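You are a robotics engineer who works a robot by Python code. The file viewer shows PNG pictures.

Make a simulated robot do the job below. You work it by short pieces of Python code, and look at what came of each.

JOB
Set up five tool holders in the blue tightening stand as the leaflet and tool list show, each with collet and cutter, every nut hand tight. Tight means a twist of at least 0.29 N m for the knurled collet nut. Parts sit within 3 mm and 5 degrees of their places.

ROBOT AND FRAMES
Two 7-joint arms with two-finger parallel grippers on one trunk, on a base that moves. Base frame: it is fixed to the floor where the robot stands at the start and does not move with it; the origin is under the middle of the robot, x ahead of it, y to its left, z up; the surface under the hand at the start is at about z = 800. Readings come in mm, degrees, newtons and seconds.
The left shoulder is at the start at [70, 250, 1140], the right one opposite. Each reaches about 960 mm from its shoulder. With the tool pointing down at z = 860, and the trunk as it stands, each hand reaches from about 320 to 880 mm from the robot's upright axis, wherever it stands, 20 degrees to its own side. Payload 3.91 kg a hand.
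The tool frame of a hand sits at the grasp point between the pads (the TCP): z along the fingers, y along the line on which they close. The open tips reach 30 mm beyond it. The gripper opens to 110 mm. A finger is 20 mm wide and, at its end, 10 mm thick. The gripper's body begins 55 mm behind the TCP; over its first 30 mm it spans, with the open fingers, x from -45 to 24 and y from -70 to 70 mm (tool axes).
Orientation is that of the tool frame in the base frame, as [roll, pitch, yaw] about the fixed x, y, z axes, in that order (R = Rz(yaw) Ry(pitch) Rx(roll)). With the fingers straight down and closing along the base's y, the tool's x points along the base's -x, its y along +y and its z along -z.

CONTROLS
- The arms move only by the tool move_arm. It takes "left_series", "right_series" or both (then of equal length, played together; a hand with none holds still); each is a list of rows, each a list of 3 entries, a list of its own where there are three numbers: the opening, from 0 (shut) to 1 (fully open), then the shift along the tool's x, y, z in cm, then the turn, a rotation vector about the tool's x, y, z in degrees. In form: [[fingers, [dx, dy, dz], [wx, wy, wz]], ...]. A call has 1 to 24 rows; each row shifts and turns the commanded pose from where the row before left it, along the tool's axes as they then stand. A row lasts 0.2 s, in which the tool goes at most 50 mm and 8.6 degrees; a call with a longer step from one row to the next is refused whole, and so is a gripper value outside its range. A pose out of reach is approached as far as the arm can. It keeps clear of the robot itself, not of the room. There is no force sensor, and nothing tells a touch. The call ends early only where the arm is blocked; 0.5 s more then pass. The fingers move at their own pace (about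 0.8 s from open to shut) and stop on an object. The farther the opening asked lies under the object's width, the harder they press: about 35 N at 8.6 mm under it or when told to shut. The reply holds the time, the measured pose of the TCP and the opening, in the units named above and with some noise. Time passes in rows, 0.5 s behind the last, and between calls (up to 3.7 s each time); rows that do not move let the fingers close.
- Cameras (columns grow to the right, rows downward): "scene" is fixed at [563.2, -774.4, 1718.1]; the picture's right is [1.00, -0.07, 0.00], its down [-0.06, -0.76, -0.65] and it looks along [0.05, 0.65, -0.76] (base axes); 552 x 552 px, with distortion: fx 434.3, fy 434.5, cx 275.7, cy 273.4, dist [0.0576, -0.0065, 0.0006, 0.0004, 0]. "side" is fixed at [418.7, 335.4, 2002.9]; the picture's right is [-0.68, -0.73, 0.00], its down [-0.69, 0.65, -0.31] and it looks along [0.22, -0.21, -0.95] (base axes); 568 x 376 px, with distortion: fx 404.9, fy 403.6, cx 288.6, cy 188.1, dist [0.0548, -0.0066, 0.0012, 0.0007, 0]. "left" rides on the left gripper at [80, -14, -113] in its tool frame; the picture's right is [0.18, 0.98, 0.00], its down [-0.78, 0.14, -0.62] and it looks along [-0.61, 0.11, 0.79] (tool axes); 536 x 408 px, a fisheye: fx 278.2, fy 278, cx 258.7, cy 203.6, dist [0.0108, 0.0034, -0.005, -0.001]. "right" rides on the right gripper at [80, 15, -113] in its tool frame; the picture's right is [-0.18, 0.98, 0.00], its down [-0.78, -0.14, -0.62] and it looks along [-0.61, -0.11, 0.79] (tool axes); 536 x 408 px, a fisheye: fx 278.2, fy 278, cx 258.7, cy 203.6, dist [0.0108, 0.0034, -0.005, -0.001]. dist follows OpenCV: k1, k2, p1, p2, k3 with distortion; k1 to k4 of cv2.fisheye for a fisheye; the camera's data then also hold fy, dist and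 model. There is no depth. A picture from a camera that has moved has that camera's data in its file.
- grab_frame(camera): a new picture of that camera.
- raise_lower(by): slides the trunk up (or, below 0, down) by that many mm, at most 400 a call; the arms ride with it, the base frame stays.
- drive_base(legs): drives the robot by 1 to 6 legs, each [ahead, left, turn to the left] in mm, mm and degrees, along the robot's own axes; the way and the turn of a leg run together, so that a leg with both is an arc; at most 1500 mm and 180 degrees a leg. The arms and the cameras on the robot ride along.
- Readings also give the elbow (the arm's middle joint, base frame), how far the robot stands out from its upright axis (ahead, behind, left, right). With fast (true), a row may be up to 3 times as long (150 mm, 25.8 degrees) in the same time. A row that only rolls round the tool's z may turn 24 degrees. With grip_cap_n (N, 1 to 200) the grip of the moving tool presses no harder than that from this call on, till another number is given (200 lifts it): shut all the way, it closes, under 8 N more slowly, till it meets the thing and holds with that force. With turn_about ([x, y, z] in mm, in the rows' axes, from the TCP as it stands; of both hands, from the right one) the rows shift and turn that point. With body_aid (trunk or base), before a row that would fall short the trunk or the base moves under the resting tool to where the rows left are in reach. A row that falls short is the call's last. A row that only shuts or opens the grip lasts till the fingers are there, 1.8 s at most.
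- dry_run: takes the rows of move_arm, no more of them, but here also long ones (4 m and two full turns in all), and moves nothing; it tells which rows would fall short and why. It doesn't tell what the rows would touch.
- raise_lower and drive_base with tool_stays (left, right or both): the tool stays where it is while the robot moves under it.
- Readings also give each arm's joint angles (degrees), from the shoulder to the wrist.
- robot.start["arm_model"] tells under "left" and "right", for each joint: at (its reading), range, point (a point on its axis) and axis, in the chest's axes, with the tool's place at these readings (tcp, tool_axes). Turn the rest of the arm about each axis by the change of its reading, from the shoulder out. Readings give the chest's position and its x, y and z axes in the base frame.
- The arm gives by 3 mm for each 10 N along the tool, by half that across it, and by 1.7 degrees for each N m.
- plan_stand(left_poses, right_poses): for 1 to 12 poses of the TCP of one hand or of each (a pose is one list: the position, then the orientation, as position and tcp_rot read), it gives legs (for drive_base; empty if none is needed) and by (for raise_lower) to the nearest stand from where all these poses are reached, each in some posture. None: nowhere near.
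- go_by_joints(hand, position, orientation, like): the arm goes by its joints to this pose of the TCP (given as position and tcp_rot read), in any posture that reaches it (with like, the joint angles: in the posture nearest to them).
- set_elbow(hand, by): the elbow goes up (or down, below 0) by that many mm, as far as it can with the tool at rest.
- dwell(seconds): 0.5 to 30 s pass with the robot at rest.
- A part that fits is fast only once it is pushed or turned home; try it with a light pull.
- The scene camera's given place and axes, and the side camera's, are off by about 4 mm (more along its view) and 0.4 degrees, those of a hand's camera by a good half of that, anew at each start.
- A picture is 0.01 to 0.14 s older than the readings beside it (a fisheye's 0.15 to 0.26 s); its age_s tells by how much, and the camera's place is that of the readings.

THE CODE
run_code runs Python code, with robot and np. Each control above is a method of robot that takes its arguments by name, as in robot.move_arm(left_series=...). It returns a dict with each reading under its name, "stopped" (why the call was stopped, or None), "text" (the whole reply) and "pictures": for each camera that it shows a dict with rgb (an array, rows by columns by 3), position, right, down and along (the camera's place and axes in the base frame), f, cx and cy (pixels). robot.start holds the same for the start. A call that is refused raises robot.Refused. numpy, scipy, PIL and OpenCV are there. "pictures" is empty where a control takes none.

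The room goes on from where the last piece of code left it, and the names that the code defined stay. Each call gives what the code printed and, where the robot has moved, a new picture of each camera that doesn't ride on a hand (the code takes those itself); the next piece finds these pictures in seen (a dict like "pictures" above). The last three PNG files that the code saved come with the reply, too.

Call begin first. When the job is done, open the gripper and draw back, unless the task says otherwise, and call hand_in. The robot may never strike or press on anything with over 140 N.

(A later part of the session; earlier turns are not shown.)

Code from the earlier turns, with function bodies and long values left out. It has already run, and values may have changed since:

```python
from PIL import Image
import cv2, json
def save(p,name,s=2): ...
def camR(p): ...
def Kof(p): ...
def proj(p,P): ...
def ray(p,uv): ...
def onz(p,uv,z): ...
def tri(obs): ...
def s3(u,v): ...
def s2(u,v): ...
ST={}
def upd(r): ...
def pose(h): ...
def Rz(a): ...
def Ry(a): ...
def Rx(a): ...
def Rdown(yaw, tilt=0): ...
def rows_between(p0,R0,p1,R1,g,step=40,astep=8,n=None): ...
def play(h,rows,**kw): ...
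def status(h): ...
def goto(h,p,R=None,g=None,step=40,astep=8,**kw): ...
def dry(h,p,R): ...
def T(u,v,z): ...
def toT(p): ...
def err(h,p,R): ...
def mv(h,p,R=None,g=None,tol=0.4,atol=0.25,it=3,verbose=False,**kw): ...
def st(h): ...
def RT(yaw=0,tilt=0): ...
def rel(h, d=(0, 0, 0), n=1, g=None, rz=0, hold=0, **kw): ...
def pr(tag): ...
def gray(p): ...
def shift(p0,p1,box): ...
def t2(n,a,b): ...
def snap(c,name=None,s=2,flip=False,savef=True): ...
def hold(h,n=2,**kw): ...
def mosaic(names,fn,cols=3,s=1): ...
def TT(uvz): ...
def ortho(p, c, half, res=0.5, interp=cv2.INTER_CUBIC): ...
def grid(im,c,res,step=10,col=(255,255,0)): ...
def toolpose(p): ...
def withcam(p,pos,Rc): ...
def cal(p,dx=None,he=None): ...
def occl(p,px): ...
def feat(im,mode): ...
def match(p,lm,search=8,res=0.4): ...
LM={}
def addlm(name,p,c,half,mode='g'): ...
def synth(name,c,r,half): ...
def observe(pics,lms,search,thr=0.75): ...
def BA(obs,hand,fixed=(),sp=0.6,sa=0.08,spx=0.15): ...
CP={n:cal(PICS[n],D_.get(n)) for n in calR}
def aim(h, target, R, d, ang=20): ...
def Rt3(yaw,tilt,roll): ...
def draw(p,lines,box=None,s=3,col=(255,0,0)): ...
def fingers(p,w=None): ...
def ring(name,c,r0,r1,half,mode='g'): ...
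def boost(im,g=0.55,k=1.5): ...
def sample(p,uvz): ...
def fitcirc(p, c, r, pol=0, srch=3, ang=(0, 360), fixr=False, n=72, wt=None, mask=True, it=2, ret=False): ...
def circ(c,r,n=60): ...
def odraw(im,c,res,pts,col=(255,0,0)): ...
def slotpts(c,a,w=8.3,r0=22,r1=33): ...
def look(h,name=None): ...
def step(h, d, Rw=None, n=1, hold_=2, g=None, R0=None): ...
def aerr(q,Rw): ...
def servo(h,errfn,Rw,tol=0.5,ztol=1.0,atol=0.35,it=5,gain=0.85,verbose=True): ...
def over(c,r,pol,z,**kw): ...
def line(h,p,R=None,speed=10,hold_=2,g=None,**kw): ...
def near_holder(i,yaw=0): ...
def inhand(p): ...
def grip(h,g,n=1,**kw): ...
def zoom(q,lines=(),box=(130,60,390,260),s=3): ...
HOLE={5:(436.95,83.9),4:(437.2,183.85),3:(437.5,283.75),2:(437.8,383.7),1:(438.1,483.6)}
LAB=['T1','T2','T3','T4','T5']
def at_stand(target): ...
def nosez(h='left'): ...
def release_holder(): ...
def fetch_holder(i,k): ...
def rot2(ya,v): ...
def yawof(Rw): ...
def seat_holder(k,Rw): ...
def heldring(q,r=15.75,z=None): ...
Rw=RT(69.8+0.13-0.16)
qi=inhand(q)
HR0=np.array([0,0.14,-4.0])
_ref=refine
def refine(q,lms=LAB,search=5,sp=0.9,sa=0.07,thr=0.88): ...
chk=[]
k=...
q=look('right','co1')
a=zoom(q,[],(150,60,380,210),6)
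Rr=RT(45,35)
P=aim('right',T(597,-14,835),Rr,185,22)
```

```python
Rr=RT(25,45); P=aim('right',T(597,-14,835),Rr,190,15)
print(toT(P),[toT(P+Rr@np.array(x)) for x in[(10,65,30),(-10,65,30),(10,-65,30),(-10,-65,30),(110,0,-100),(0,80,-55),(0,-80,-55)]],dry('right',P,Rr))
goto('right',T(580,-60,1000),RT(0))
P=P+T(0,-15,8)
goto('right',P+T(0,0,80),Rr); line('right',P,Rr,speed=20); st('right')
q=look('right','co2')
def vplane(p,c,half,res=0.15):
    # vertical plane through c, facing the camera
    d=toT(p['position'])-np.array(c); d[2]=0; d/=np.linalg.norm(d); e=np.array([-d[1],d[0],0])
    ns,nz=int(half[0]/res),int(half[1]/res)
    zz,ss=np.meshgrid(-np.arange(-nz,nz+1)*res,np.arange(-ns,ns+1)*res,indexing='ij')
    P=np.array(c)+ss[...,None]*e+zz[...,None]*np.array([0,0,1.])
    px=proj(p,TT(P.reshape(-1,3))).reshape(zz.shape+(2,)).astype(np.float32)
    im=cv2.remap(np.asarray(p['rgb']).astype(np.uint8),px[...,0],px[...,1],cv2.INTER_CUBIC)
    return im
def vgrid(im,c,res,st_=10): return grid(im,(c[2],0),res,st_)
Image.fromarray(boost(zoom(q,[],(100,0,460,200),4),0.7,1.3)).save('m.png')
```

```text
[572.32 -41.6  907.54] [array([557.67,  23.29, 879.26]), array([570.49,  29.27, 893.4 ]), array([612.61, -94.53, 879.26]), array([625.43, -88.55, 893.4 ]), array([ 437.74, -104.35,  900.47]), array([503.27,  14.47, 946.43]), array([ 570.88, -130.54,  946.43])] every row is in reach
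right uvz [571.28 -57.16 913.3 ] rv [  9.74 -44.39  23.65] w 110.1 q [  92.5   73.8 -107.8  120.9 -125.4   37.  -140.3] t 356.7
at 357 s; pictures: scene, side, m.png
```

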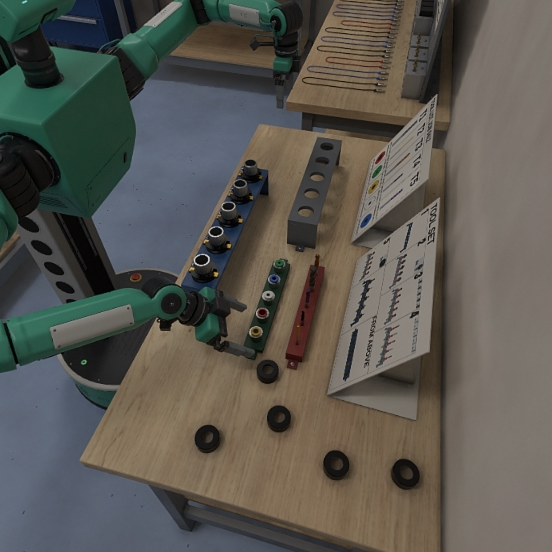

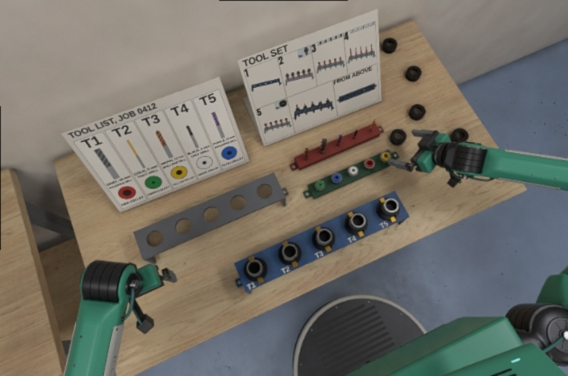

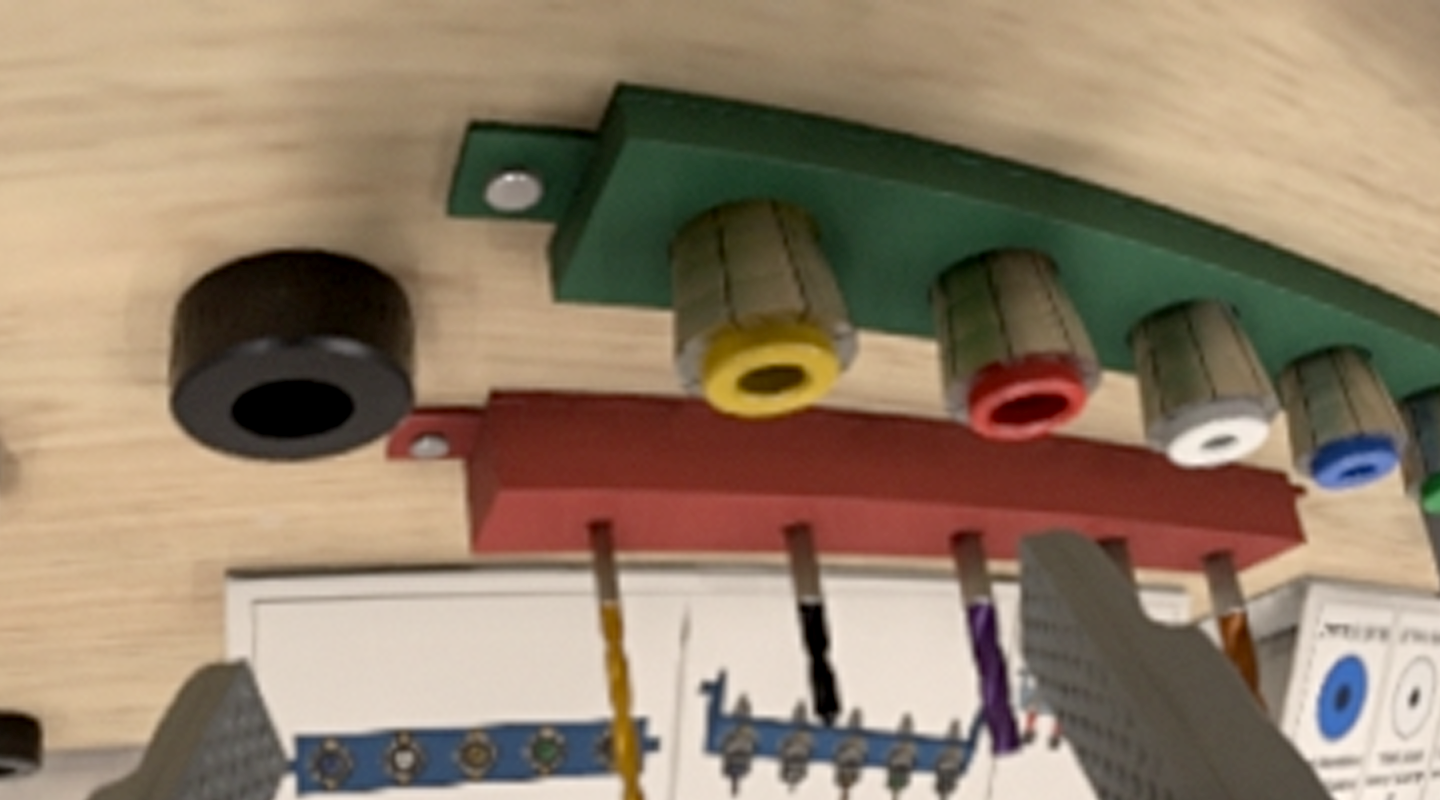

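```python
line('right',P+T(0,0,90),Rr,speed=25,hold_=0); goto('right',T(597,20,1000),RT(0))
q2=CP['co2']; q1=CP['co1']
COL={k:LM[k]['c'].copy() for k in('green','blue','white','red','yellow')}
for n in('co1','cr13','cr9','cr11','cr16'):
    p=CP[n]; c=COL['white']
    f=fitcirc(p,c,4.3,1,1.5); print(n,'bore',f,'cap',fitcirc(p,f[0],12,0,1.2))
    print('   shoulder',fitcirc(p,(*f[0][:2],839),16.3,0,1.2))
c=COL['yellow']; f=fitcirc(q2,c,6.3,1,2); print(f); c=f[0]
lines=[circ(c,12),circ((*c[:2],839.2),16.3),circ((*c[:2],812),12.6)]
a=boost(zoom(q2,lines,(130,30,330,130),7),0.7,1.3)
Image.fromarray(a).save('m.png')
def zc(box,s,x,y): return ((x+.5)/s-.5+box[0],(y+.5)/s-.5+box[1])
bx=(100,0,460,200)
print('nut top',[toT(onz(q2,zc(bx,4,293,408),z))[0] for z in(820,822,825)])
p=CP['cr9']; 
```

```text
co1 bore (array([597.71,  98.65, 843.73]), np.float64(4.12444453955895), 0.09657998987623317, 68) cap (array([597.86,  98.58, 843.73]), np.float64(11.997132253434131), 0.10473760208149407, 72)
   shoulder (array([598.13,  98.57, 839.  ]), np.float64(16.314988679608895), 0.08386421200672345, 49)
cr13 bore (array([596.99,  97.89, 843.73]), np.float64(4.451640783980811), 0.10809326263440022, 70) cap (array([597.3 ,  97.93, 843.73]), np.float64(12.042686289065568), 0.10879014522786878, 68)
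   shoulder (array([597.44,  97.96, 839.  ]), np.float64(16.296346512652935), 0.14937222517381876, 55)
cr9 bore (array([597.62,  98.11, 843.73]), np.float64(4.351570228943399), 0.1072825963419266, 72) cap (array([597.58,  98.11, 843.73]), np.float64(11.986476197694055), 0.10932655952622028, 66)
   shoulder (array([597.66,  98.06, 839.  ]), np.float64(16.167496799465596), 0.10284037327707551, 66)
cr11 bore (array([597.21,  98.11, 843.73]), np.float64(4.3407785244279635), 0.09398031279715768, 72) cap (array([597.46,  97.83, 843.73]), np.float64(11.908870779507275), 0.10907094641397386, 60)
   shoulder (array([597.41,  97.81, 839.  ]), np.float64(16.268589525592464), 0.1010823209487981, 65)
cr16 bore (array([597.09,  98.07, 843.73]), np.float64(4.363258083428169), 0.10218186371912497, 72) cap (array([597.16,  97.93, 843.73]), np.float64(11.989762782581186), 0.11478002274580401, 72)
   shoulder (array([597.3 ,  97.97, 839.  ]), np.float64(16.309448179325237), 0.13112123701943545, 57)
(array([595.08, -14.43, 843.69]), np.float64(5.694166742805343), 0.22106391445129958, 63)
nut top [array([649.97, -91.44, 820.  ]), array([646.46, -91.56, 822.  ]), array([641.18, -91.73, 825.  ])]
at 360 s; pictures: scene, side, m.png
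```

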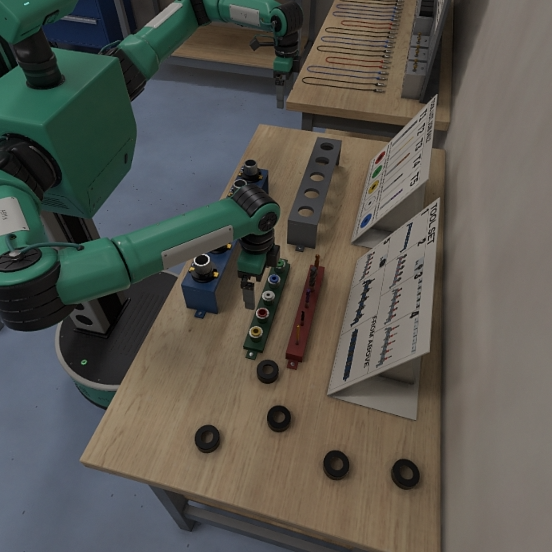

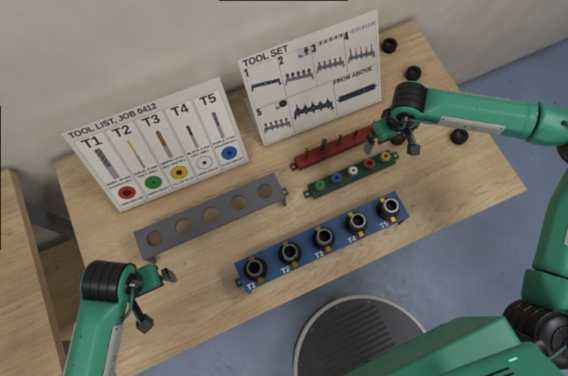

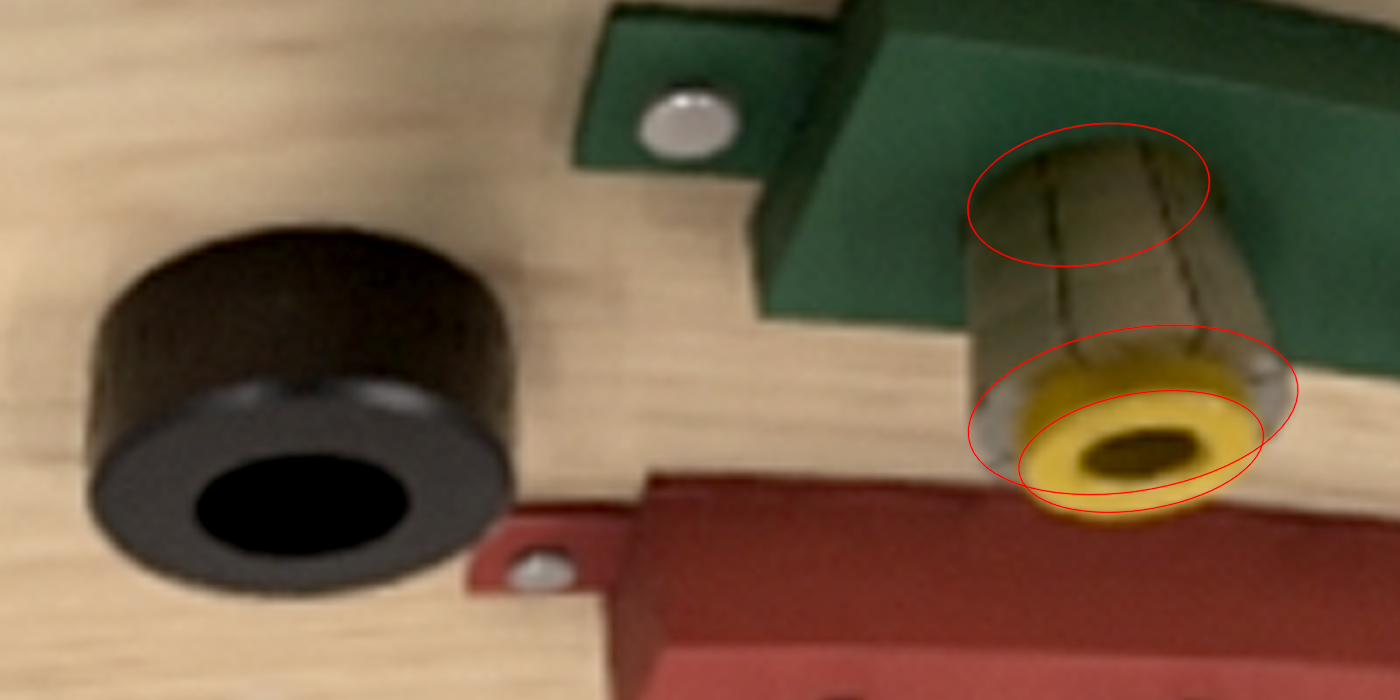

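```python
def match(p,lm,search=8,res=0.4):
    hs=np.array(lm['half'])
    im,px=ortho(p,lm['c'],hs+search,res)
    s=cv2.matchTemplate(feat(im,lm['mode']),lm['tpl'],cv2.TM_CCOEFF_NORMED,mask=lm.get('mask'))
    s=np.nan_to_num(s,nan=0,posinf=0,neginf=0)
    y,x=np.unravel_index(np.argmax(s),s.shape)
    if y in(0,s.shape[0]-1) or x in (0,s.shape[1]-1): return None
    th,tw=lm['tpl'].shape
    if occl(p,px[y:y+th,x:x+tw]).any(): return None
    dy=0.5*(s[y-1,x]-s[y+1,x])/(s[y-1,x]-2*s[y,x]+s[y+1,x]); dx=0.5*(s[y,x-1]-s[y,x+1])/(s[y,x-1]-2*s[y,x]+s[y,x+1])
    c=np.array(lm['c'])+np.array([-(y+dy-(s.shape[0]-1)/2)*res,-(x+dx-(s.shape[1]-1)/2)*res,0])
    return proj(p,TT(c))[0],s[y,x],c
for k in LAB:
    H,W=LM[k]['tpl'].shape; yy,xx=np.mgrid[:H,:W]; du=-(yy-H//2)*0.4; dv=-(xx-W//2)*0.4
    LM[k]['mask']=(np.hypot(du-32,dv+29)>35.5).astype(np.float32)
def refine(q,lms=LAB,search=5,sp=0.9,sa=0.07,thr=0.92): return _ref(q,lms,search,sp,sa,thr)
print([(o[1],o[3]) for n in('sh4','sh3','sh2','sh1') for o in observe({'x':CP[n]},LAB,5,0.5)])
HOLD={1:np.array([438.7,484.0]),2:np.array([438.45,383.75]),3:np.array([437.5,283.6]),4:np.array([437.65,183.6]),5:np.array([437.5,83.85])}
ZN=945.0
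def pick_collet(name):
    c=COL[name]; h='right'
    goto(h,T(c[0],c[1],930),RT(0),g=42/110); line(h,T(c[0],c[1],885),RT(0),speed=20)
    servo(h,over(c,12,0,885,srch=2.5),RT(0),tol=0.7,ztol=1.5,it=4)
    step(h,(0,0,-21),n=3)
    q,e=servo(h,over(c,12,0,863.7,srch=2.0),RT(0),tol=0.7,ztol=0.8,it=5)
    return q
def heldcap(q,z=-20):
    qi=inhand(q); cam=toT(qi['position']); o=fitcirc(qi,(0,0,z),12,0,srch=2.2,n=120)
    return o[0],o[1],o[3],cam+(o[0]-cam)*12/o[1]
q=pick_collet('red'); a=zoom(q,[circ(COL['red'],12)],(190,80,370,230),4); print(heldcap(q))
grip('right',0,2,grip_cap_n=20); hold('right',3); st('right')
q=look('right'); print(heldcap(q)); b=zoom(q,[],(190,80,370,230),4)
step('right',(0,0,25),n=4); q=look('right'); print(heldcap(q)); c_=zoom(q,[],(190,80,370,230),4); st('right')
mosaic([a,b,c_],'m.png',3,0.8)
```

```text
[('T5', np.float32(0.98862344)), ('T4', np.float32(0.9832765)), ('T5', np.float32(0.9493152)), ('T3', np.float32(0.98873985)), ('T4', np.float32(0.9526744)), ('T2', np.float32(0.9842018)), ('T3', np.float32(0.98338616))]
  servo 0 [-0.69 -0.5  -0.9 ] [-0.16 -0.09  0.1 ]
  servo 1 [ 0.36  0.33 -0.98] [-0.18 -0.12  0.11]
  servo 0 [ 1.91 -0.56 -0.06] [-0.16 -0.07  0.06]
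  servo 5 [ 0.51 -0.72 -1.02] [-0.08  0.2   0.09]
(array([ -0.03,  -0.68, -20.  ]), np.float64(11.882440811201057), 104, array([  0.73,  -0.83, -21.27]))
right uvz [596.21  43.87 865.3 ] rv [-0.2  0.4  0. ] w 31.8 q [  97.    40.8 -111.6   97.   -86.7   72.6 -125. ] t 369.6
(array([ -0.44,   0.11, -20.  ]), np.float64(11.816192650272248), 94, array([  0.74,  -0.11, -21.99]))
(array([ -0.45,   0.15, -20.  ]), np.float64(11.798717357694539), 81, array([  0.85,  -0.1 , -22.19]))
right uvz [595.94  41.24 890.  ] rv [-0.2  0.4  0. ] w 31.8 q [  98.9   41.5 -110.4   97.7  -85.2   75.  -125.3] t 370.9
at 371 s; pictures: scene, side, m.png
```

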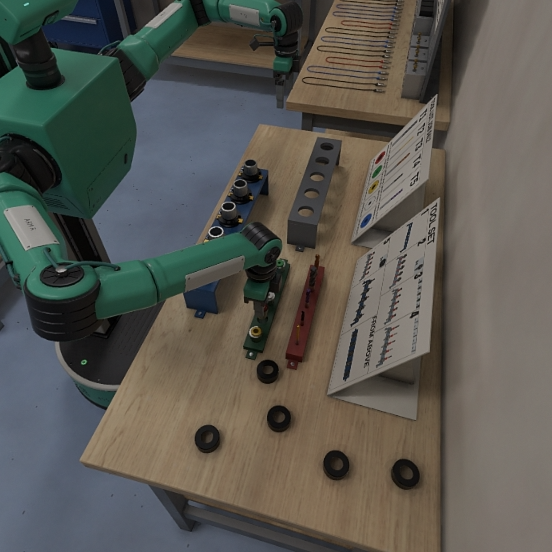

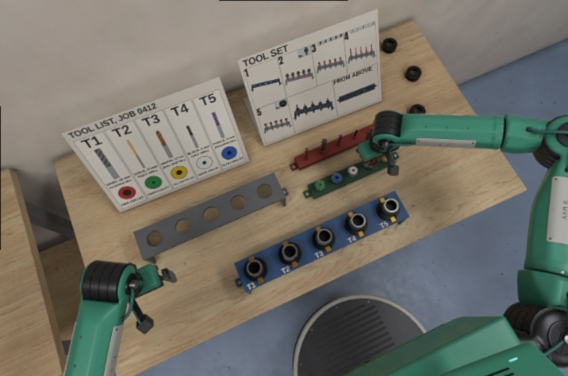

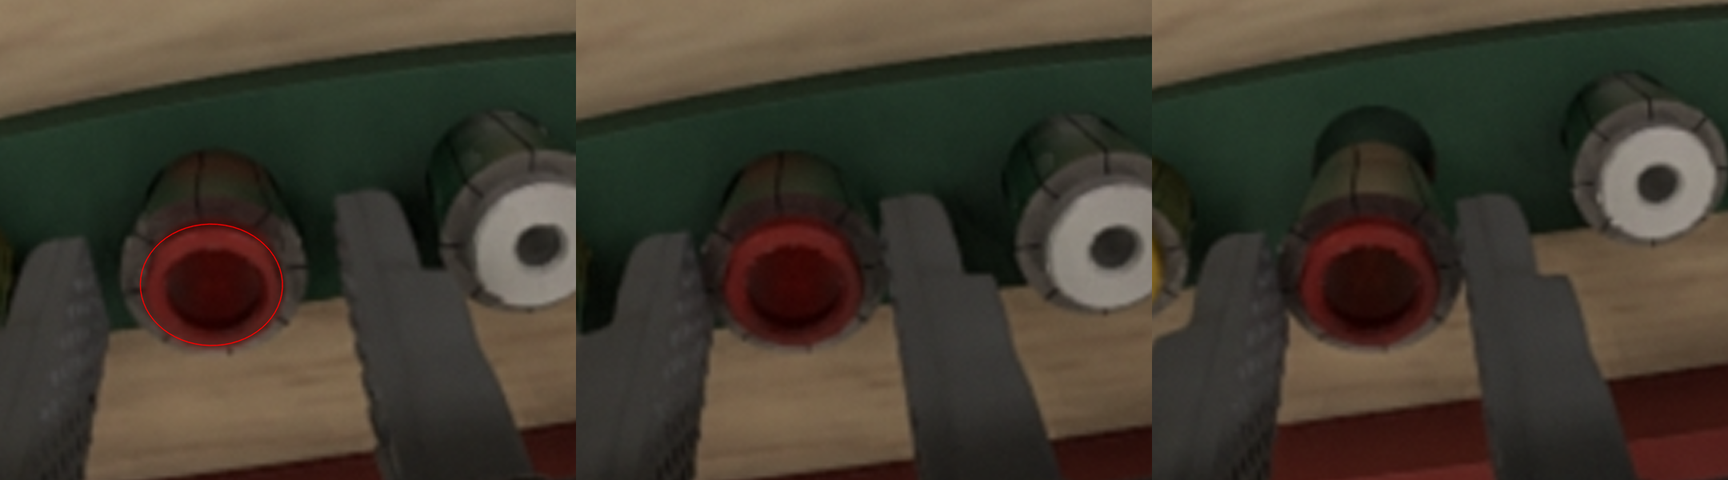

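```python
def collet_to(k):
    h='right'; p=toT(pose(h)[0])
    line(h,T(p[0],p[1],1035),RT(0),speed=30,hold_=0)
    line(h,T(*HOLD[k],1035),RT(0),speed=35,hold_=0)
    line(h,T(*HOLD[k],1016),RT(0),speed=10)
    hc=heldcap(look(h),-21); print('held',hc)
    if np.hypot(*hc[0][:2])>2.5 or abs(hc[1]-12)>0.5: raise Exception('collet moved')
    off=np.array([hc[0][0]*0.7,0])
    servo(h,at_stand((*(HOLD[k]-off),1016)),RT(0),tol=0.8,ztol=2,it=4)
    step(h,(0,0,-28),n=4)
    servo(h,at_stand((*(HOLD[k]-off),987)),RT(0),tol=0.6,ztol=1.5,it=4)
    step(h,(0,0,-8),n=3)
    q,e=servo(h,at_stand((*(HOLD[k]-off),977)),RT(0),tol=0.8,ztol=1.0,it=3)
    print('held',heldcap(q,-21)); st(h)
    return q
q=collet_to(1)
Image.fromarray(boost(zoom(q,[],(170,60,390,240),5),0.7,1.3)).save('m.png')
```

```text
held (array([  0.2 ,   0.17, -21.  ]), np.float64(11.85012128878738), 65, array([  1.17,  -0.01, -22.63]))
  servo 0 [-2.03 -0.99 -1.32] [-0.07 -0.13 -0.02]
  servo 3 [-0.46  0.12  0.45] [0.01 0.29 0.01]
  servo 0 [-0.18 -0.68  0.14] [0.03 0.28 0.03]
  servo 2 [ 0.05 -0.08 -0.15] [ 0.18 -0.28  0.06]
  servo 0 [-0.78 -0.91 -2.05] [ 0.16 -0.3  -0.01]
  servo 1 [ 0.24 -0.46  0.6 ] [-0.32  0.01  0.06]
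held (array([  0.24,   0.18, -21.  ]), np.float64(11.830400965078573), 73, array([  1.34,  -0.02, -22.85]))
right uvz [439.76 483.31 977.9 ] rv [0.3 0.  0. ] w 31.8 q [ 106.1  -12.2 -101.1   83.5  -72.5   77.4  -87.4] t 384.4
at 384 s; pictures: scene, side, m.png
```

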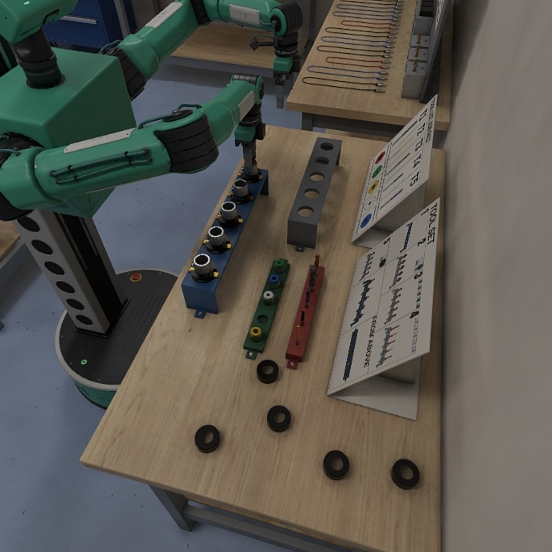

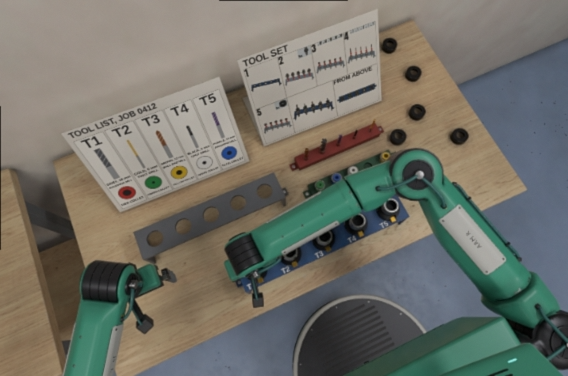

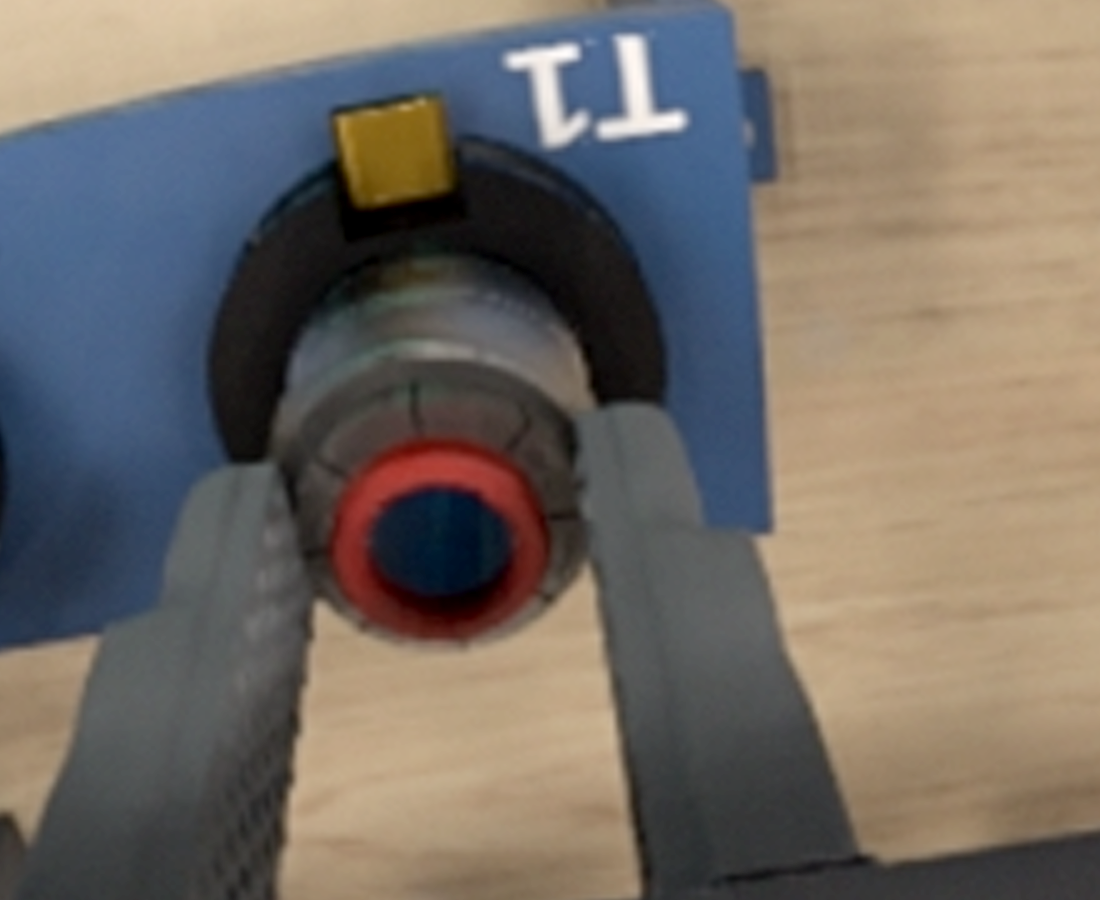

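```python
grip('right',45/110); hold('right',2); st('right')
qa=refine(look('right')); 
def caps(q,k,z=953.5,r=12):
    o=fitcirc(q,(*HOLD[k],z),r,0,srch=2.5,n=120); return o
print(caps(qa,1))
step('right',(0,0,30),n=3); qb=refine(look('right')); print(caps(qb,1))
step('right',(55,0,0),n=3); qc=refine(look('right')); print(caps(qc,1),qc['nobs'])
X,e=tri([(q_,proj(q_,TT(caps(q_,1)[0]))[0]) for q_ in(qa,qb,qc)]); print(toT(X),e)
mosaic([boost(zoom(qa,[],(170,60,390,240),3),0.7,1.3),boost(zoom(qb,[],(170,40,390,220),3),0.7,1.3),boost(zoom(qc,[],(170,0,390,180),3),0.7,1.3)],'m.png',3,0.85)
```

```text
right uvz [439.98 483.28 977.9 ] rv [ 0.3  0.1 -0. ] w 44.7 q [ 106.1  -12.2 -101.1   83.4  -72.5   77.5  -87.5] t 385.8
(array([439.29, 484.43, 953.5 ]), np.float64(11.975166265472463), 0.1413648596778465, 90)
(array([439.26, 484.34, 953.5 ]), np.float64(11.99203026863138), 0.10329775005372799, 93)
(array([438.73, 484.35, 953.5 ]), np.float64(12.027154811153613), 0.10651446928504438, 110) 2
[438.57 484.49 954.83] [0.16270868046936296, 0.11689243199843384, 0.06489847519701648]
at 388 s; pictures: scene, side, m.png
```

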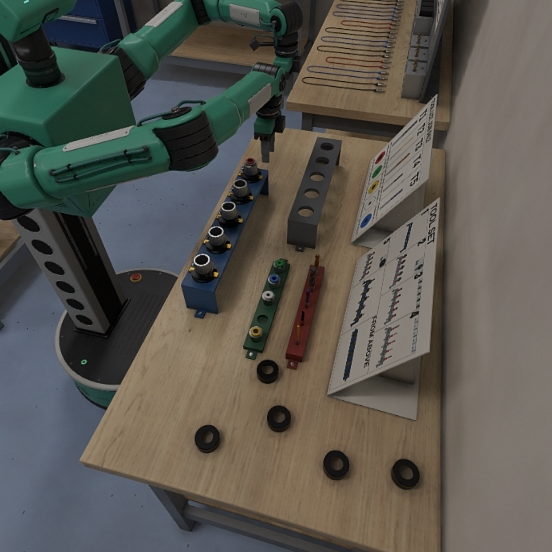

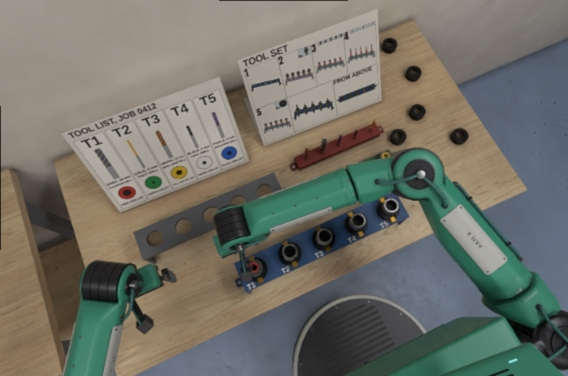

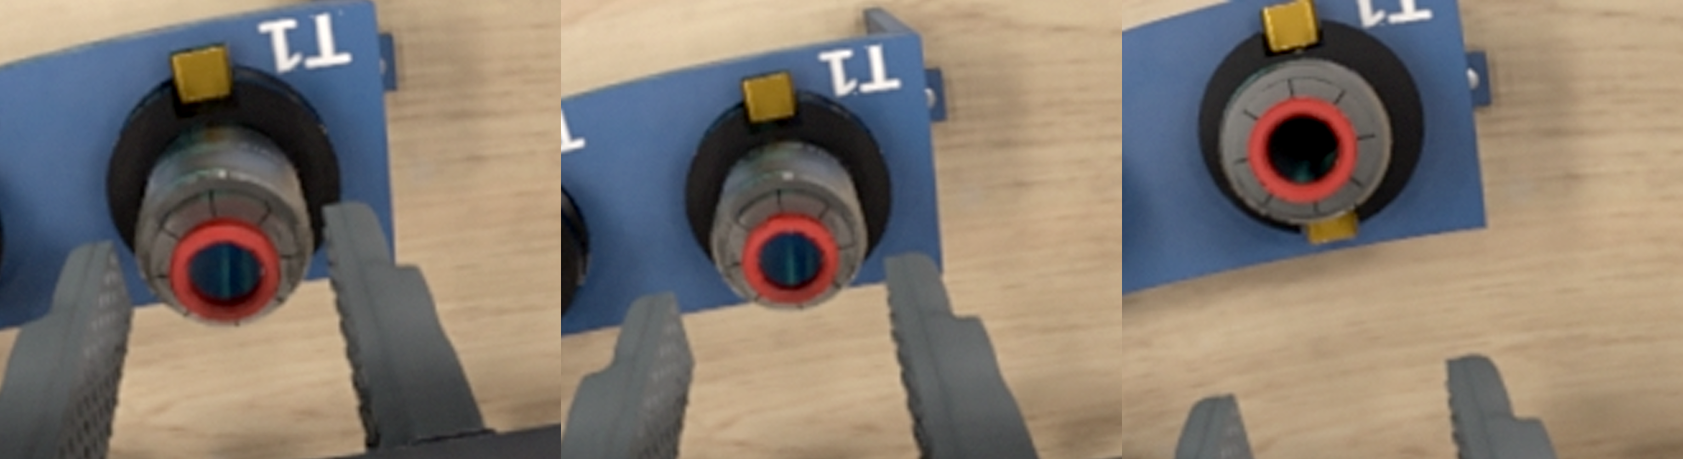

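```python
def press_collet(k,ztop=954.8,over_=4):
    h='right'
    line(h,T(*HOLD[k],ztop+42),RT(0),speed=20,g=0.02)
    q,e=servo(h,at_stand((*HOLD[k],ztop+35)),RT(0),tol=1.0,ztol=1.5,it=3,verbose=False)
    z0=toT(refine(q)['tcp'])[2]
    step(h,(0,0,ztop+30-over_-z0),n=4,hold_=3)
    q=refine(look(h)); print('pressed: tips at',toT(q['tcp'])-[0,0,30])
    step(h,(0,0,30),n=3,hold_=0)
def measure_cap(k,z=954.8):
    h='right'; qs=[]
    line(h,T(HOLD[k][0]-10,HOLD[k][1],1005),RT(0),speed=25,g=0.5); hold(h,2); qs.append(refine(look(h)))
    line(h,T(HOLD[k][0]+45,HOLD[k][1],1005),RT(0),speed=25); qs.append(refine(look(h)))
    X,e=tri([(q_,proj(q_,TT(caps(q_,k,z)[0]))[0]) for q_ in qs]); print('cap',k,toT(X),np.round(e,2),[q_['nobs'] for q_ in qs],[round(caps(q_,k,z)[1],2) for q_ in qs])
    return toT(X),qs
press_collet(1); CAP={}
CAP[1],qs=measure_cap(1)
```

```text
pressed: tips at [437.75 484.69 954.48]
cap 1 [438.77 484.27 954.33] [0.04 0.05] [3, 2] [np.float64(11.9), np.float64(11.86)]
at 397 s; pictures: scene, side
```

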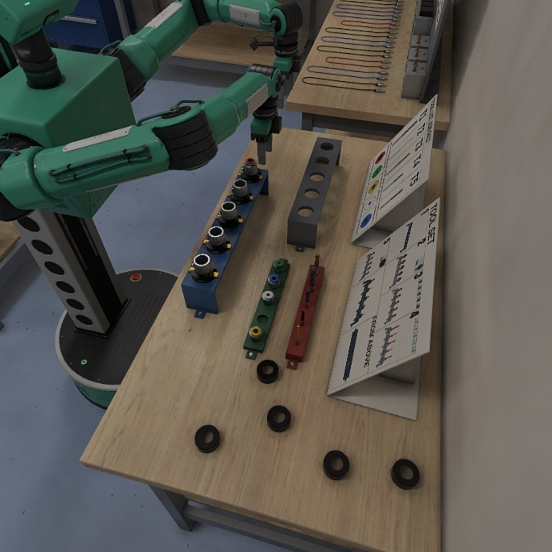

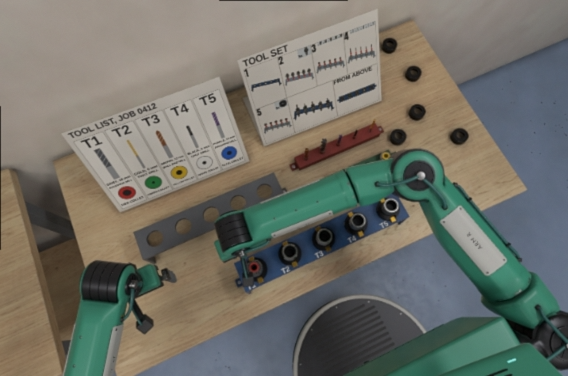

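```python
def do_collet(name,k):
    h='right'; p=toT(pose(h)[0])
    goto(h,T(COL[name][0],COL[name][1],1010),RT(0))
    q=pick_collet(name)
    grip(h,0,2,grip_cap_n=20); hold(h,3); print('w',ST['right_grip_width'])
    if abs(ST['right_grip_width']-32)>2: raise Exception('bad grip')
    step(h,(0,0,25),n=4,hold_=0)
    q=collet_to(k); a=boost(zoom(q,[],(170,60,390,240),3),0.7,1.3)
    grip(h,45/110); hold(h,2); step(h,(0,0,25),n=3,hold_=0)
    q=refine(look(h)); f=caps(q,k,954.4); print('cap',f)
    if np.hypot(*(f[0][:2]-HOLD[k]))>1.6: raise Exception('cap off')
    press_collet(k,954.4); CAP[k],qs=measure_cap(k,954.4)
    return [a,boost(zoom(qs[1],[],(170,0,390,180),3),0.7,1.3)]
mosaic(do_collet('green',2),'m.png',2)
```

```text
servo 0 [-1.94 -0.05  0.88] [-0.24 -0.2  -0.19]
  servo 1 [-0.09 -0.46  0.26] [-0.25 -0.16  0.31]
  servo 0 [ 0.14 -0.35 -1.18] [-0.28 -0.17  0.25]
  servo 5 [-1.11  0.02  0.92] [-0.1   0.01  0.17]
w 31.9
held (array([  0.3 ,  -0.35, -21.  ]), np.float64(12.694799430851052), 65, array([ -3.89,   0.47, -13.93]))
Traceback (most recent call last):
  File "code46", line 15, in <module>
    mosaic(do_collet('green',2),'m.png',2)
           ~~~~~~~~~^^^^^^^^^^^
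  File "code46", line 9, in do_collet
    q=collet_to(k); a=boost(zoom(q,[],(170,60,390,240),3),0.7,1.3)
  File "code43", line 8, in collet_to
    if np.hypot(*hc[0][:2])>2.5 or abs(hc[1]-12)>0.5: raise Exception('collet moved')
                                                      ^^^^^^^^^^^^^^^^^^^^^^^^^^^^^^^
Exception: collet moved
at 415 s; pictures: scene, side
```

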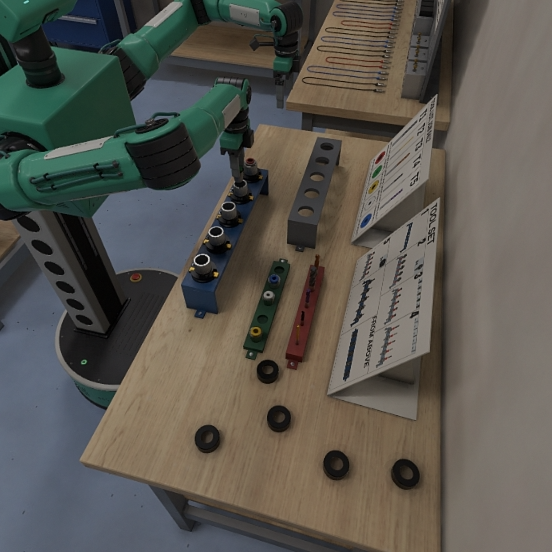

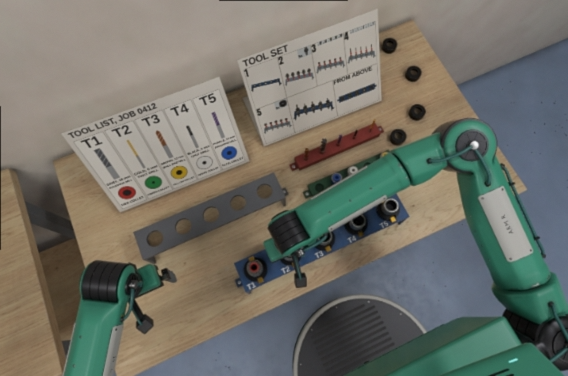

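```python
q=look('right'); qi=inhand(q); st('right')
f=fitcirc(qi,(0,0,-20),3.3,1,2.5); print(f)
Image.fromarray(boost(zoom(qi,[circ(f[0],12),circ(f[0]-[0,0,5],16.3)],(190,80,370,230),6),0.7,1.3)).save('m.png')
```

```text
right uvz [ 435.73  384.5  1014.6 ] rv [-0.1 -0.1 -0.1] w 31.9 q [ 110.7    1.9 -100.3   99.3  -71.    77.9  -86. ] t 414.9
(array([ -1.19,   0.11, -20.  ]), np.float64(3.2628481064734345), 0.1065649461919056, 69)
at 415 s; pictures: m.png
```

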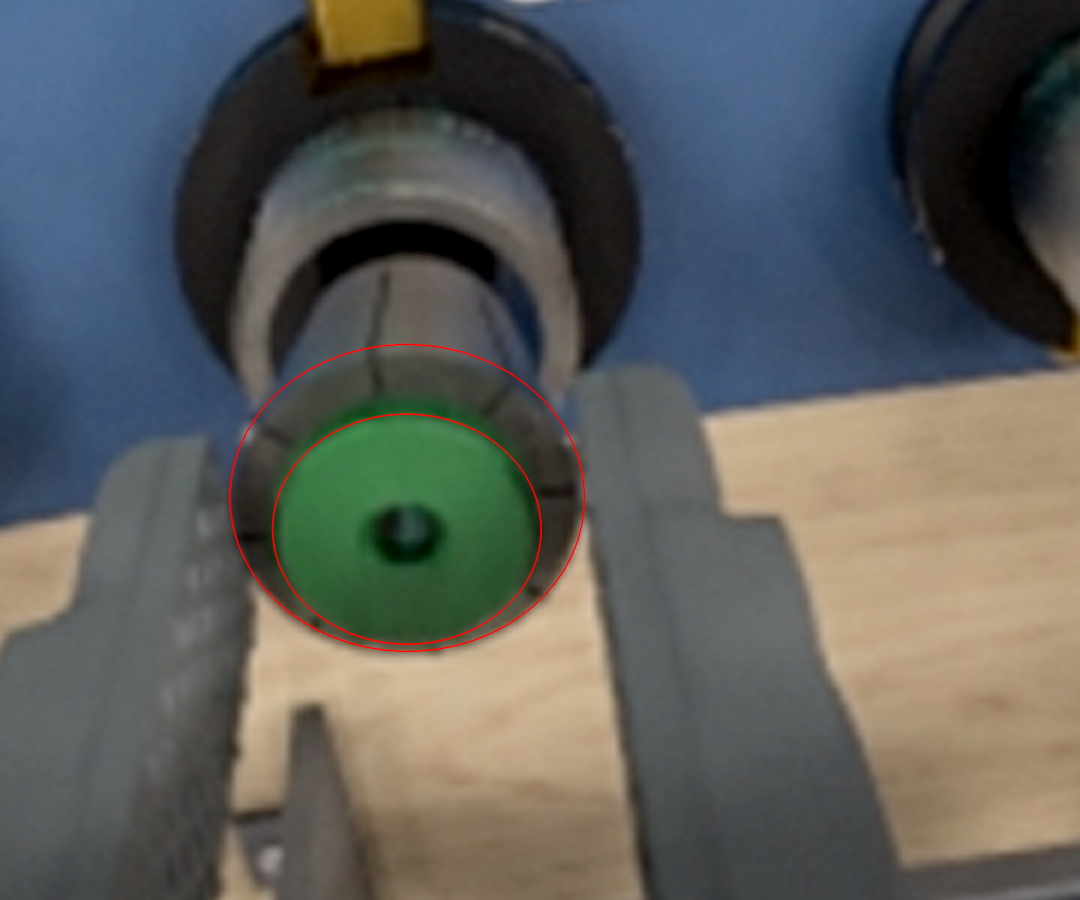

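```python
BORE={1:8.3,2:3.3,3:6.3,4:4.3,5:5.3}; CK={'red':1,'green':2,'yellow':3,'white':4,'blue':5}
def bore(q,c,r,srch=2.5):
    # centre by template, then by edge
    n=int(round((r+2)/0.4)); yy,xx=np.mgrid[-n:n+1,-n:n+1]*0.4
    lm={'c':np.array(c,float),'half':(n*0.4,n*0.4),'mode':'g','tpl':cv2.GaussianBlur((np.hypot(xx,yy)>r).astype(np.float32)*100,(0,0),2)}
    m=match(q,lm,4.8)
    if m is None or m[1]<0.6: return None
    return fitcirc(q,m[2],r,1,srch=0.9)
def heldcap(q,k,z=-20.5): return bore(inhand(q),(0,0,z),BORE[k])
def caps(q,k,z=954.4): return bore(q,(*HOLD[k],z),BORE[k]) if k!=1 else fitcirc(q,(*HOLD[k],z),12,0,srch=2.5,n=120)
def collet_down(k):
    h='right'
    hc=heldcap(look(h),k); print('held',hc)
    if np.hypot(*hc[0][:2])>2.5: raise Exception('collet moved')
    off=np.array([hc[0][0]*0.7,0])
    servo(h,at_stand((*(HOLD[k]-off),1016)),RT(0),tol=0.9,ztol=2,it=4,verbose=False)
    step(h,(0,0,-28),n=4)
    servo(h,at_stand((*(HOLD[k]-off),987)),RT(0),tol=0.7,ztol=1.5,it=4,verbose=False)
    step(h,(0,0,-8),n=3)
    q,e=servo(h,at_stand((*(HOLD[k]-off),976.5)),RT(0),tol=1.0,ztol=1.0,it=3)
    print('held',heldcap(q,k)); a=boost(zoom(q,[],(170,60,390,240),3),0.7,1.3)
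    grip(h,45/110); hold(h,2); step(h,(0,0,25),n=3,hold_=2)
    q=refine(look(h)); f=caps(q,k,954.4); print('cap',f)
    if np.hypot(*(f[0][:2]-HOLD[k]))>1.8: raise Exception('cap off')
    press_collet(k,954.4); CAP[k],qs=measure_cap(k,954.4)
    return [a,boost(zoom(qs[1],[],(170,0,390,180),3),0.7,1.3)]
def overbore(c,r,z):
    def f(q):
        o=bore(q,c,r)
        if o is None or o[3]<25: raise Exception(f'no bore {o}')
        return np.r_[o[0][:2],z]-toT(q['tcp'])
    return f
def do_collet(name):
    h='right'; k=CK[name]; c=COL[name]
    goto(h,T(c[0],c[1],1010),RT(0))
    goto(h,T(c[0],c[1],930),RT(0),g=42/110); line(h,T(c[0],c[1],885),RT(0),speed=20)
    servo(h,overbore(c,BORE[k],885),RT(0),tol=0.7,ztol=1.5,it=4,verbose=False)
    step(h,(0,0,-21),n=3)
    q,e=servo(h,overbore(c,BORE[k],864.2),RT(0),tol=0.8,ztol=0.9,it=5)
    grip(h,0,2,grip_cap_n=20); hold(h,3); print('w',ST['right_grip_width'])
    if abs(ST['right_grip_width']-32)>2: raise Exception('bad grip')
    step(h,(0,0,25),n=4,hold_=0); p=toT(pose(h)[0])
    line(h,T(p[0],p[1],1035),RT(0),speed=30,hold_=0)
    line(h,T(*HOLD[k],1035),RT(0),speed=35,hold_=0)
    line(h,T(*HOLD[k],1016),RT(0),speed=10)
    return collet_down(k)
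mosaic(collet_down(2),'m.png',2)
```

```text
held (array([ -0.91,   0.03, -20.5 ]), np.float64(3.2557877381734013), 0.11018662656332223, 65)
  servo 0 [-0.09 -0.05 -3.51] [0.07 0.09 0.16]
  servo 1 [0.33 0.59 0.17] [-0.21 -0.29  0.23]
held (array([ -0.89,   0.1 , -20.5 ]), np.float64(3.240362526081042), 0.11649451281102219, 72)
cap (array([437.62, 383.85, 954.4 ]), np.float64(3.2874568871401215), 0.10048771074749774, 72)
pressed: tips at [437.33 384.65 954.27]
cap 2 [437.67 383.86 954.08] [0.06 0.07] [4, 2] [np.float64(3.24), np.float64(3.28)]
at 430 s; pictures: scene, side, m.png
```

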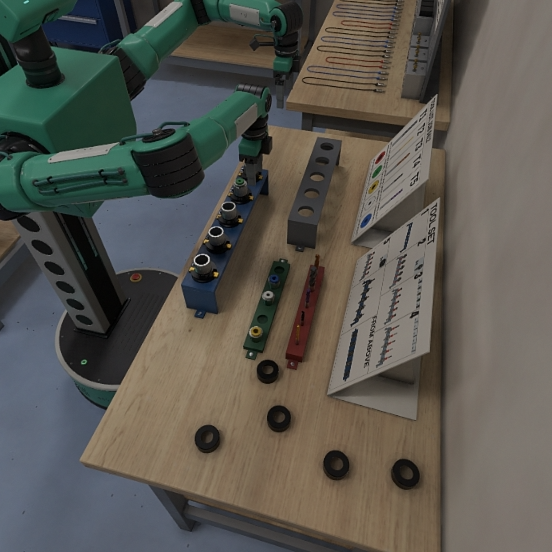

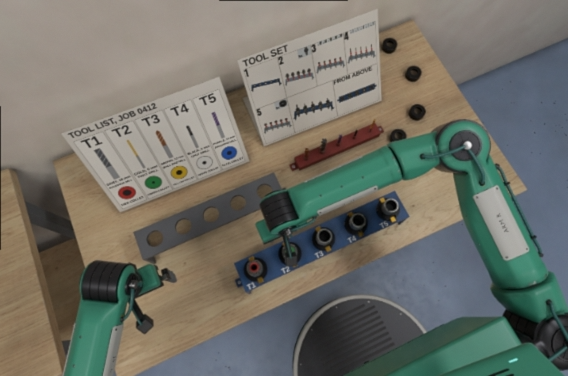

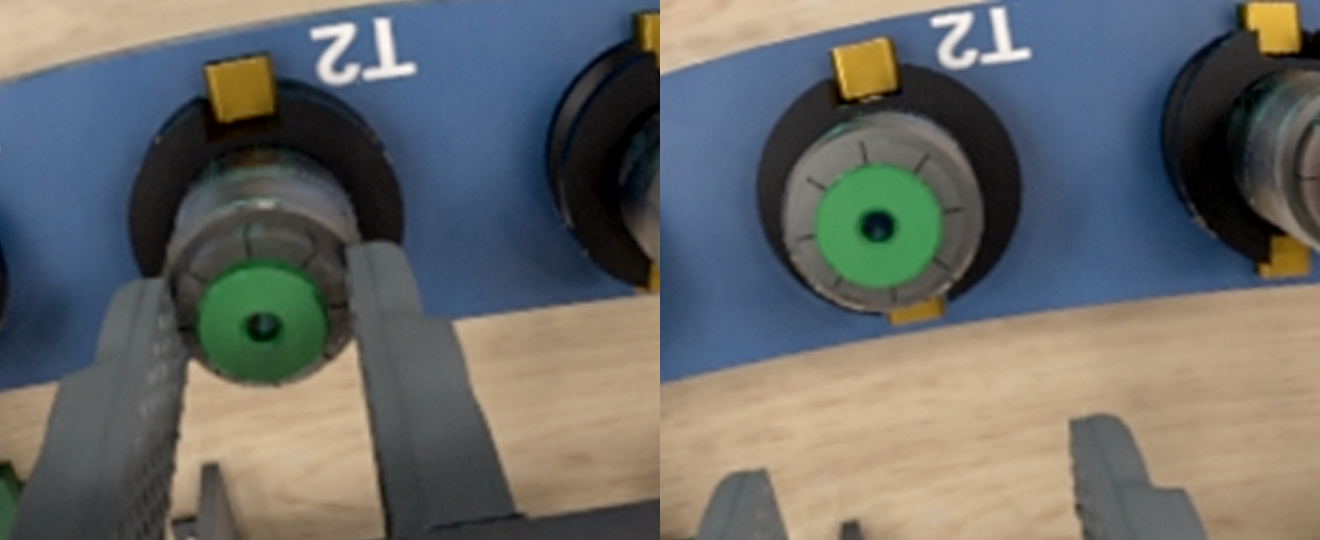

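```python
ims=do_collet('yellow'); ims+=do_collet('white')
mosaic(ims,'m.png',4,0.65)
```

```text
servo 0 [-0.5  -1.31 -0.08] [ 0.03 -0.08 -0.24]
  servo 2 [ 0.18  0.18 -0.28] [ 0.12 -0.02  0.27]
w 31.7
held (array([ -0.1 ,   0.02, -20.5 ]), np.float64(6.171628077538807), 0.09904246859494181, 65)
  servo 0 [-0.35 -0.32 -3.13] [-0.1   0.03  0.22]
  servo 1 [0.8  0.45 0.23] [-0.11  0.05  0.19]
held (array([ -0.09,  -0.01, -20.5 ]), np.float64(6.125591076163891), 0.09644606033376135, 63)
cap (array([436.61, 283.91, 954.4 ]), np.float64(6.130899907308285), 0.10364845724608651, 69)
pressed: tips at [438.61 284.67 954.06]
cap 3 [436.78 284.05 954.12] [0. 0.] [5, 3] [np.float64(6.06), np.float64(6.03)]
  servo 0 [0.35 1.18 0.16] [-0.3  -0.23 -0.02]
  servo 4 [0.01 0.58 0.2 ] [ 0.33  0.18 -0.02]
w 31.8
held (array([  0.36,  -0.02, -20.5 ]), np.float64(4.139349032244327), 0.08274826298280935, 72)
  servo 0 [ 1.13 -0.66 -2.54] [0.17 0.03 0.02]
  servo 3 [-0.07  0.73 -1.23] [-0.19 -0.23 -0.04]
held (array([  0.38,  -0.03, -20.5 ]), np.float64(4.134470577952498), 0.09731135612216324, 72)
cap (array([437.46, 183.34, 954.4 ]), np.float64(4.124528802482878), 0.08603231154950786, 72)
pressed: tips at [437.8  182.18 954.07]
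cap 4 [437.16 183.49 954.73] [0.05 0.06] [4, 1] [np.float64(4.15), np.float64(4.07)]
at 498 s; pictures: scene, side, m.png
```

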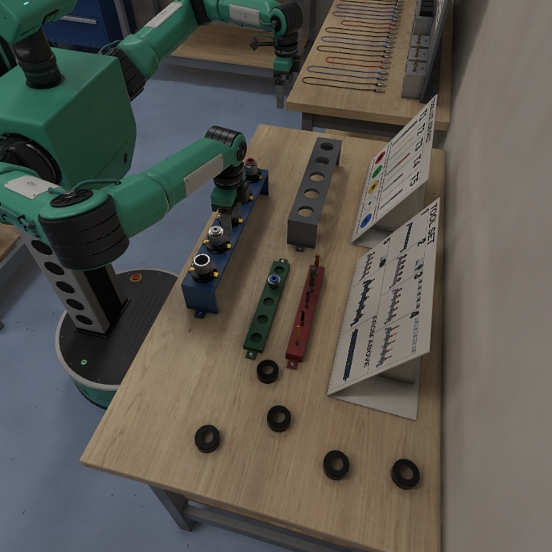

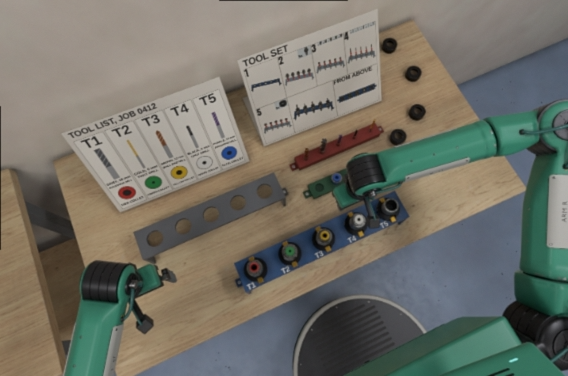

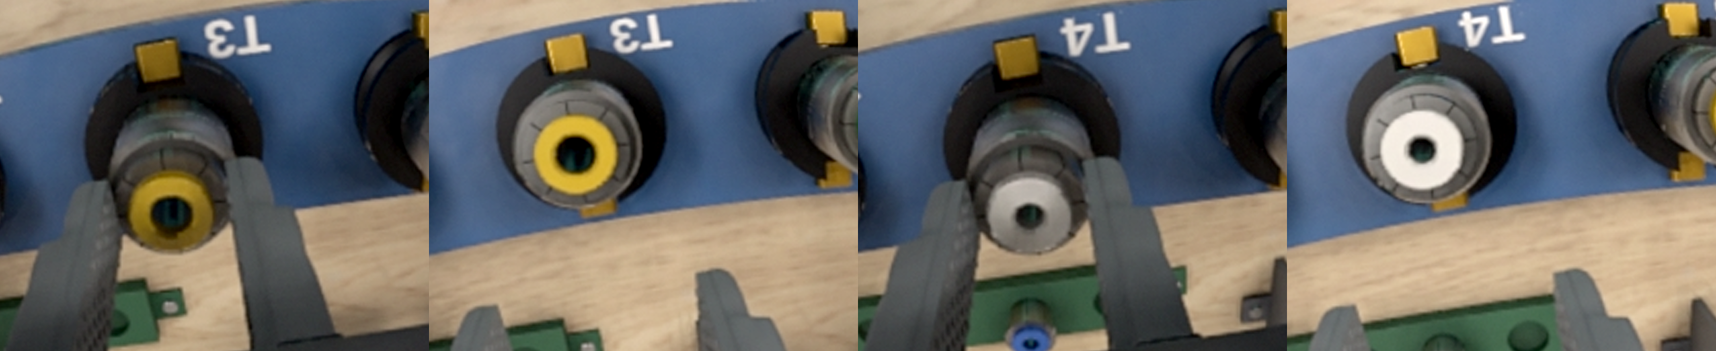

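```python
ims=do_collet('blue')
mosaic(ims,'m0.png',2,0.7)
cn=[]
for i,(u,v,z,yw,tl) in enumerate([(640,20,975,0,0),(640,160,975,0,0),(755,180,985,0,0),(755,100,985,0,0),(755,10,985,0,0),(660,100,985,0,30)]):
    goto('right',T(u,v,z),RT(yw,tl),g=1.0); hold('right',2); look('right',f'cu{i}'); cn.append(f'cu{i}')
goto('right',T(660,100,1000),RT(0))
mosaic([boost(zoom(CP[n],[],(60,0,460,230),2),0.7,1.3) for n in cn],'m.png',2)
```

```text
servo 0 [0.74 0.88 1.28] [-0.2  -0.2   0.02]
  servo 2 [-0.2  -0.04  0.31] [-0.21  0.25  0.03]
w 31.8
held (array([ -0.37,   0.06, -20.5 ]), np.float64(5.271258469554309), 0.12319857745300844, 62)
  servo 0 [ 0.72 -0.1  -2.25] [ 0.01 -0.07  0.01]
  servo 1 [-0.74 -0.01  0.41] [-0.12 -0.05  0.02]
held (array([ -0.33,   0.09, -20.5 ]), np.float64(5.250320902971795), 0.11625526470431025, 61)
cap (array([437.2 ,  84.07, 954.4 ]), np.float64(5.167721692785736), 0.10653838499782076, 71)
pressed: tips at [437.33  84.09 954.06]
cap 5 [438.44  83.26 952.21] [0.55 0.63] [3, 0] [np.float64(5.22), np.float64(5.22)]
at 541 s; pictures: scene, side, m0.png, m.png
```

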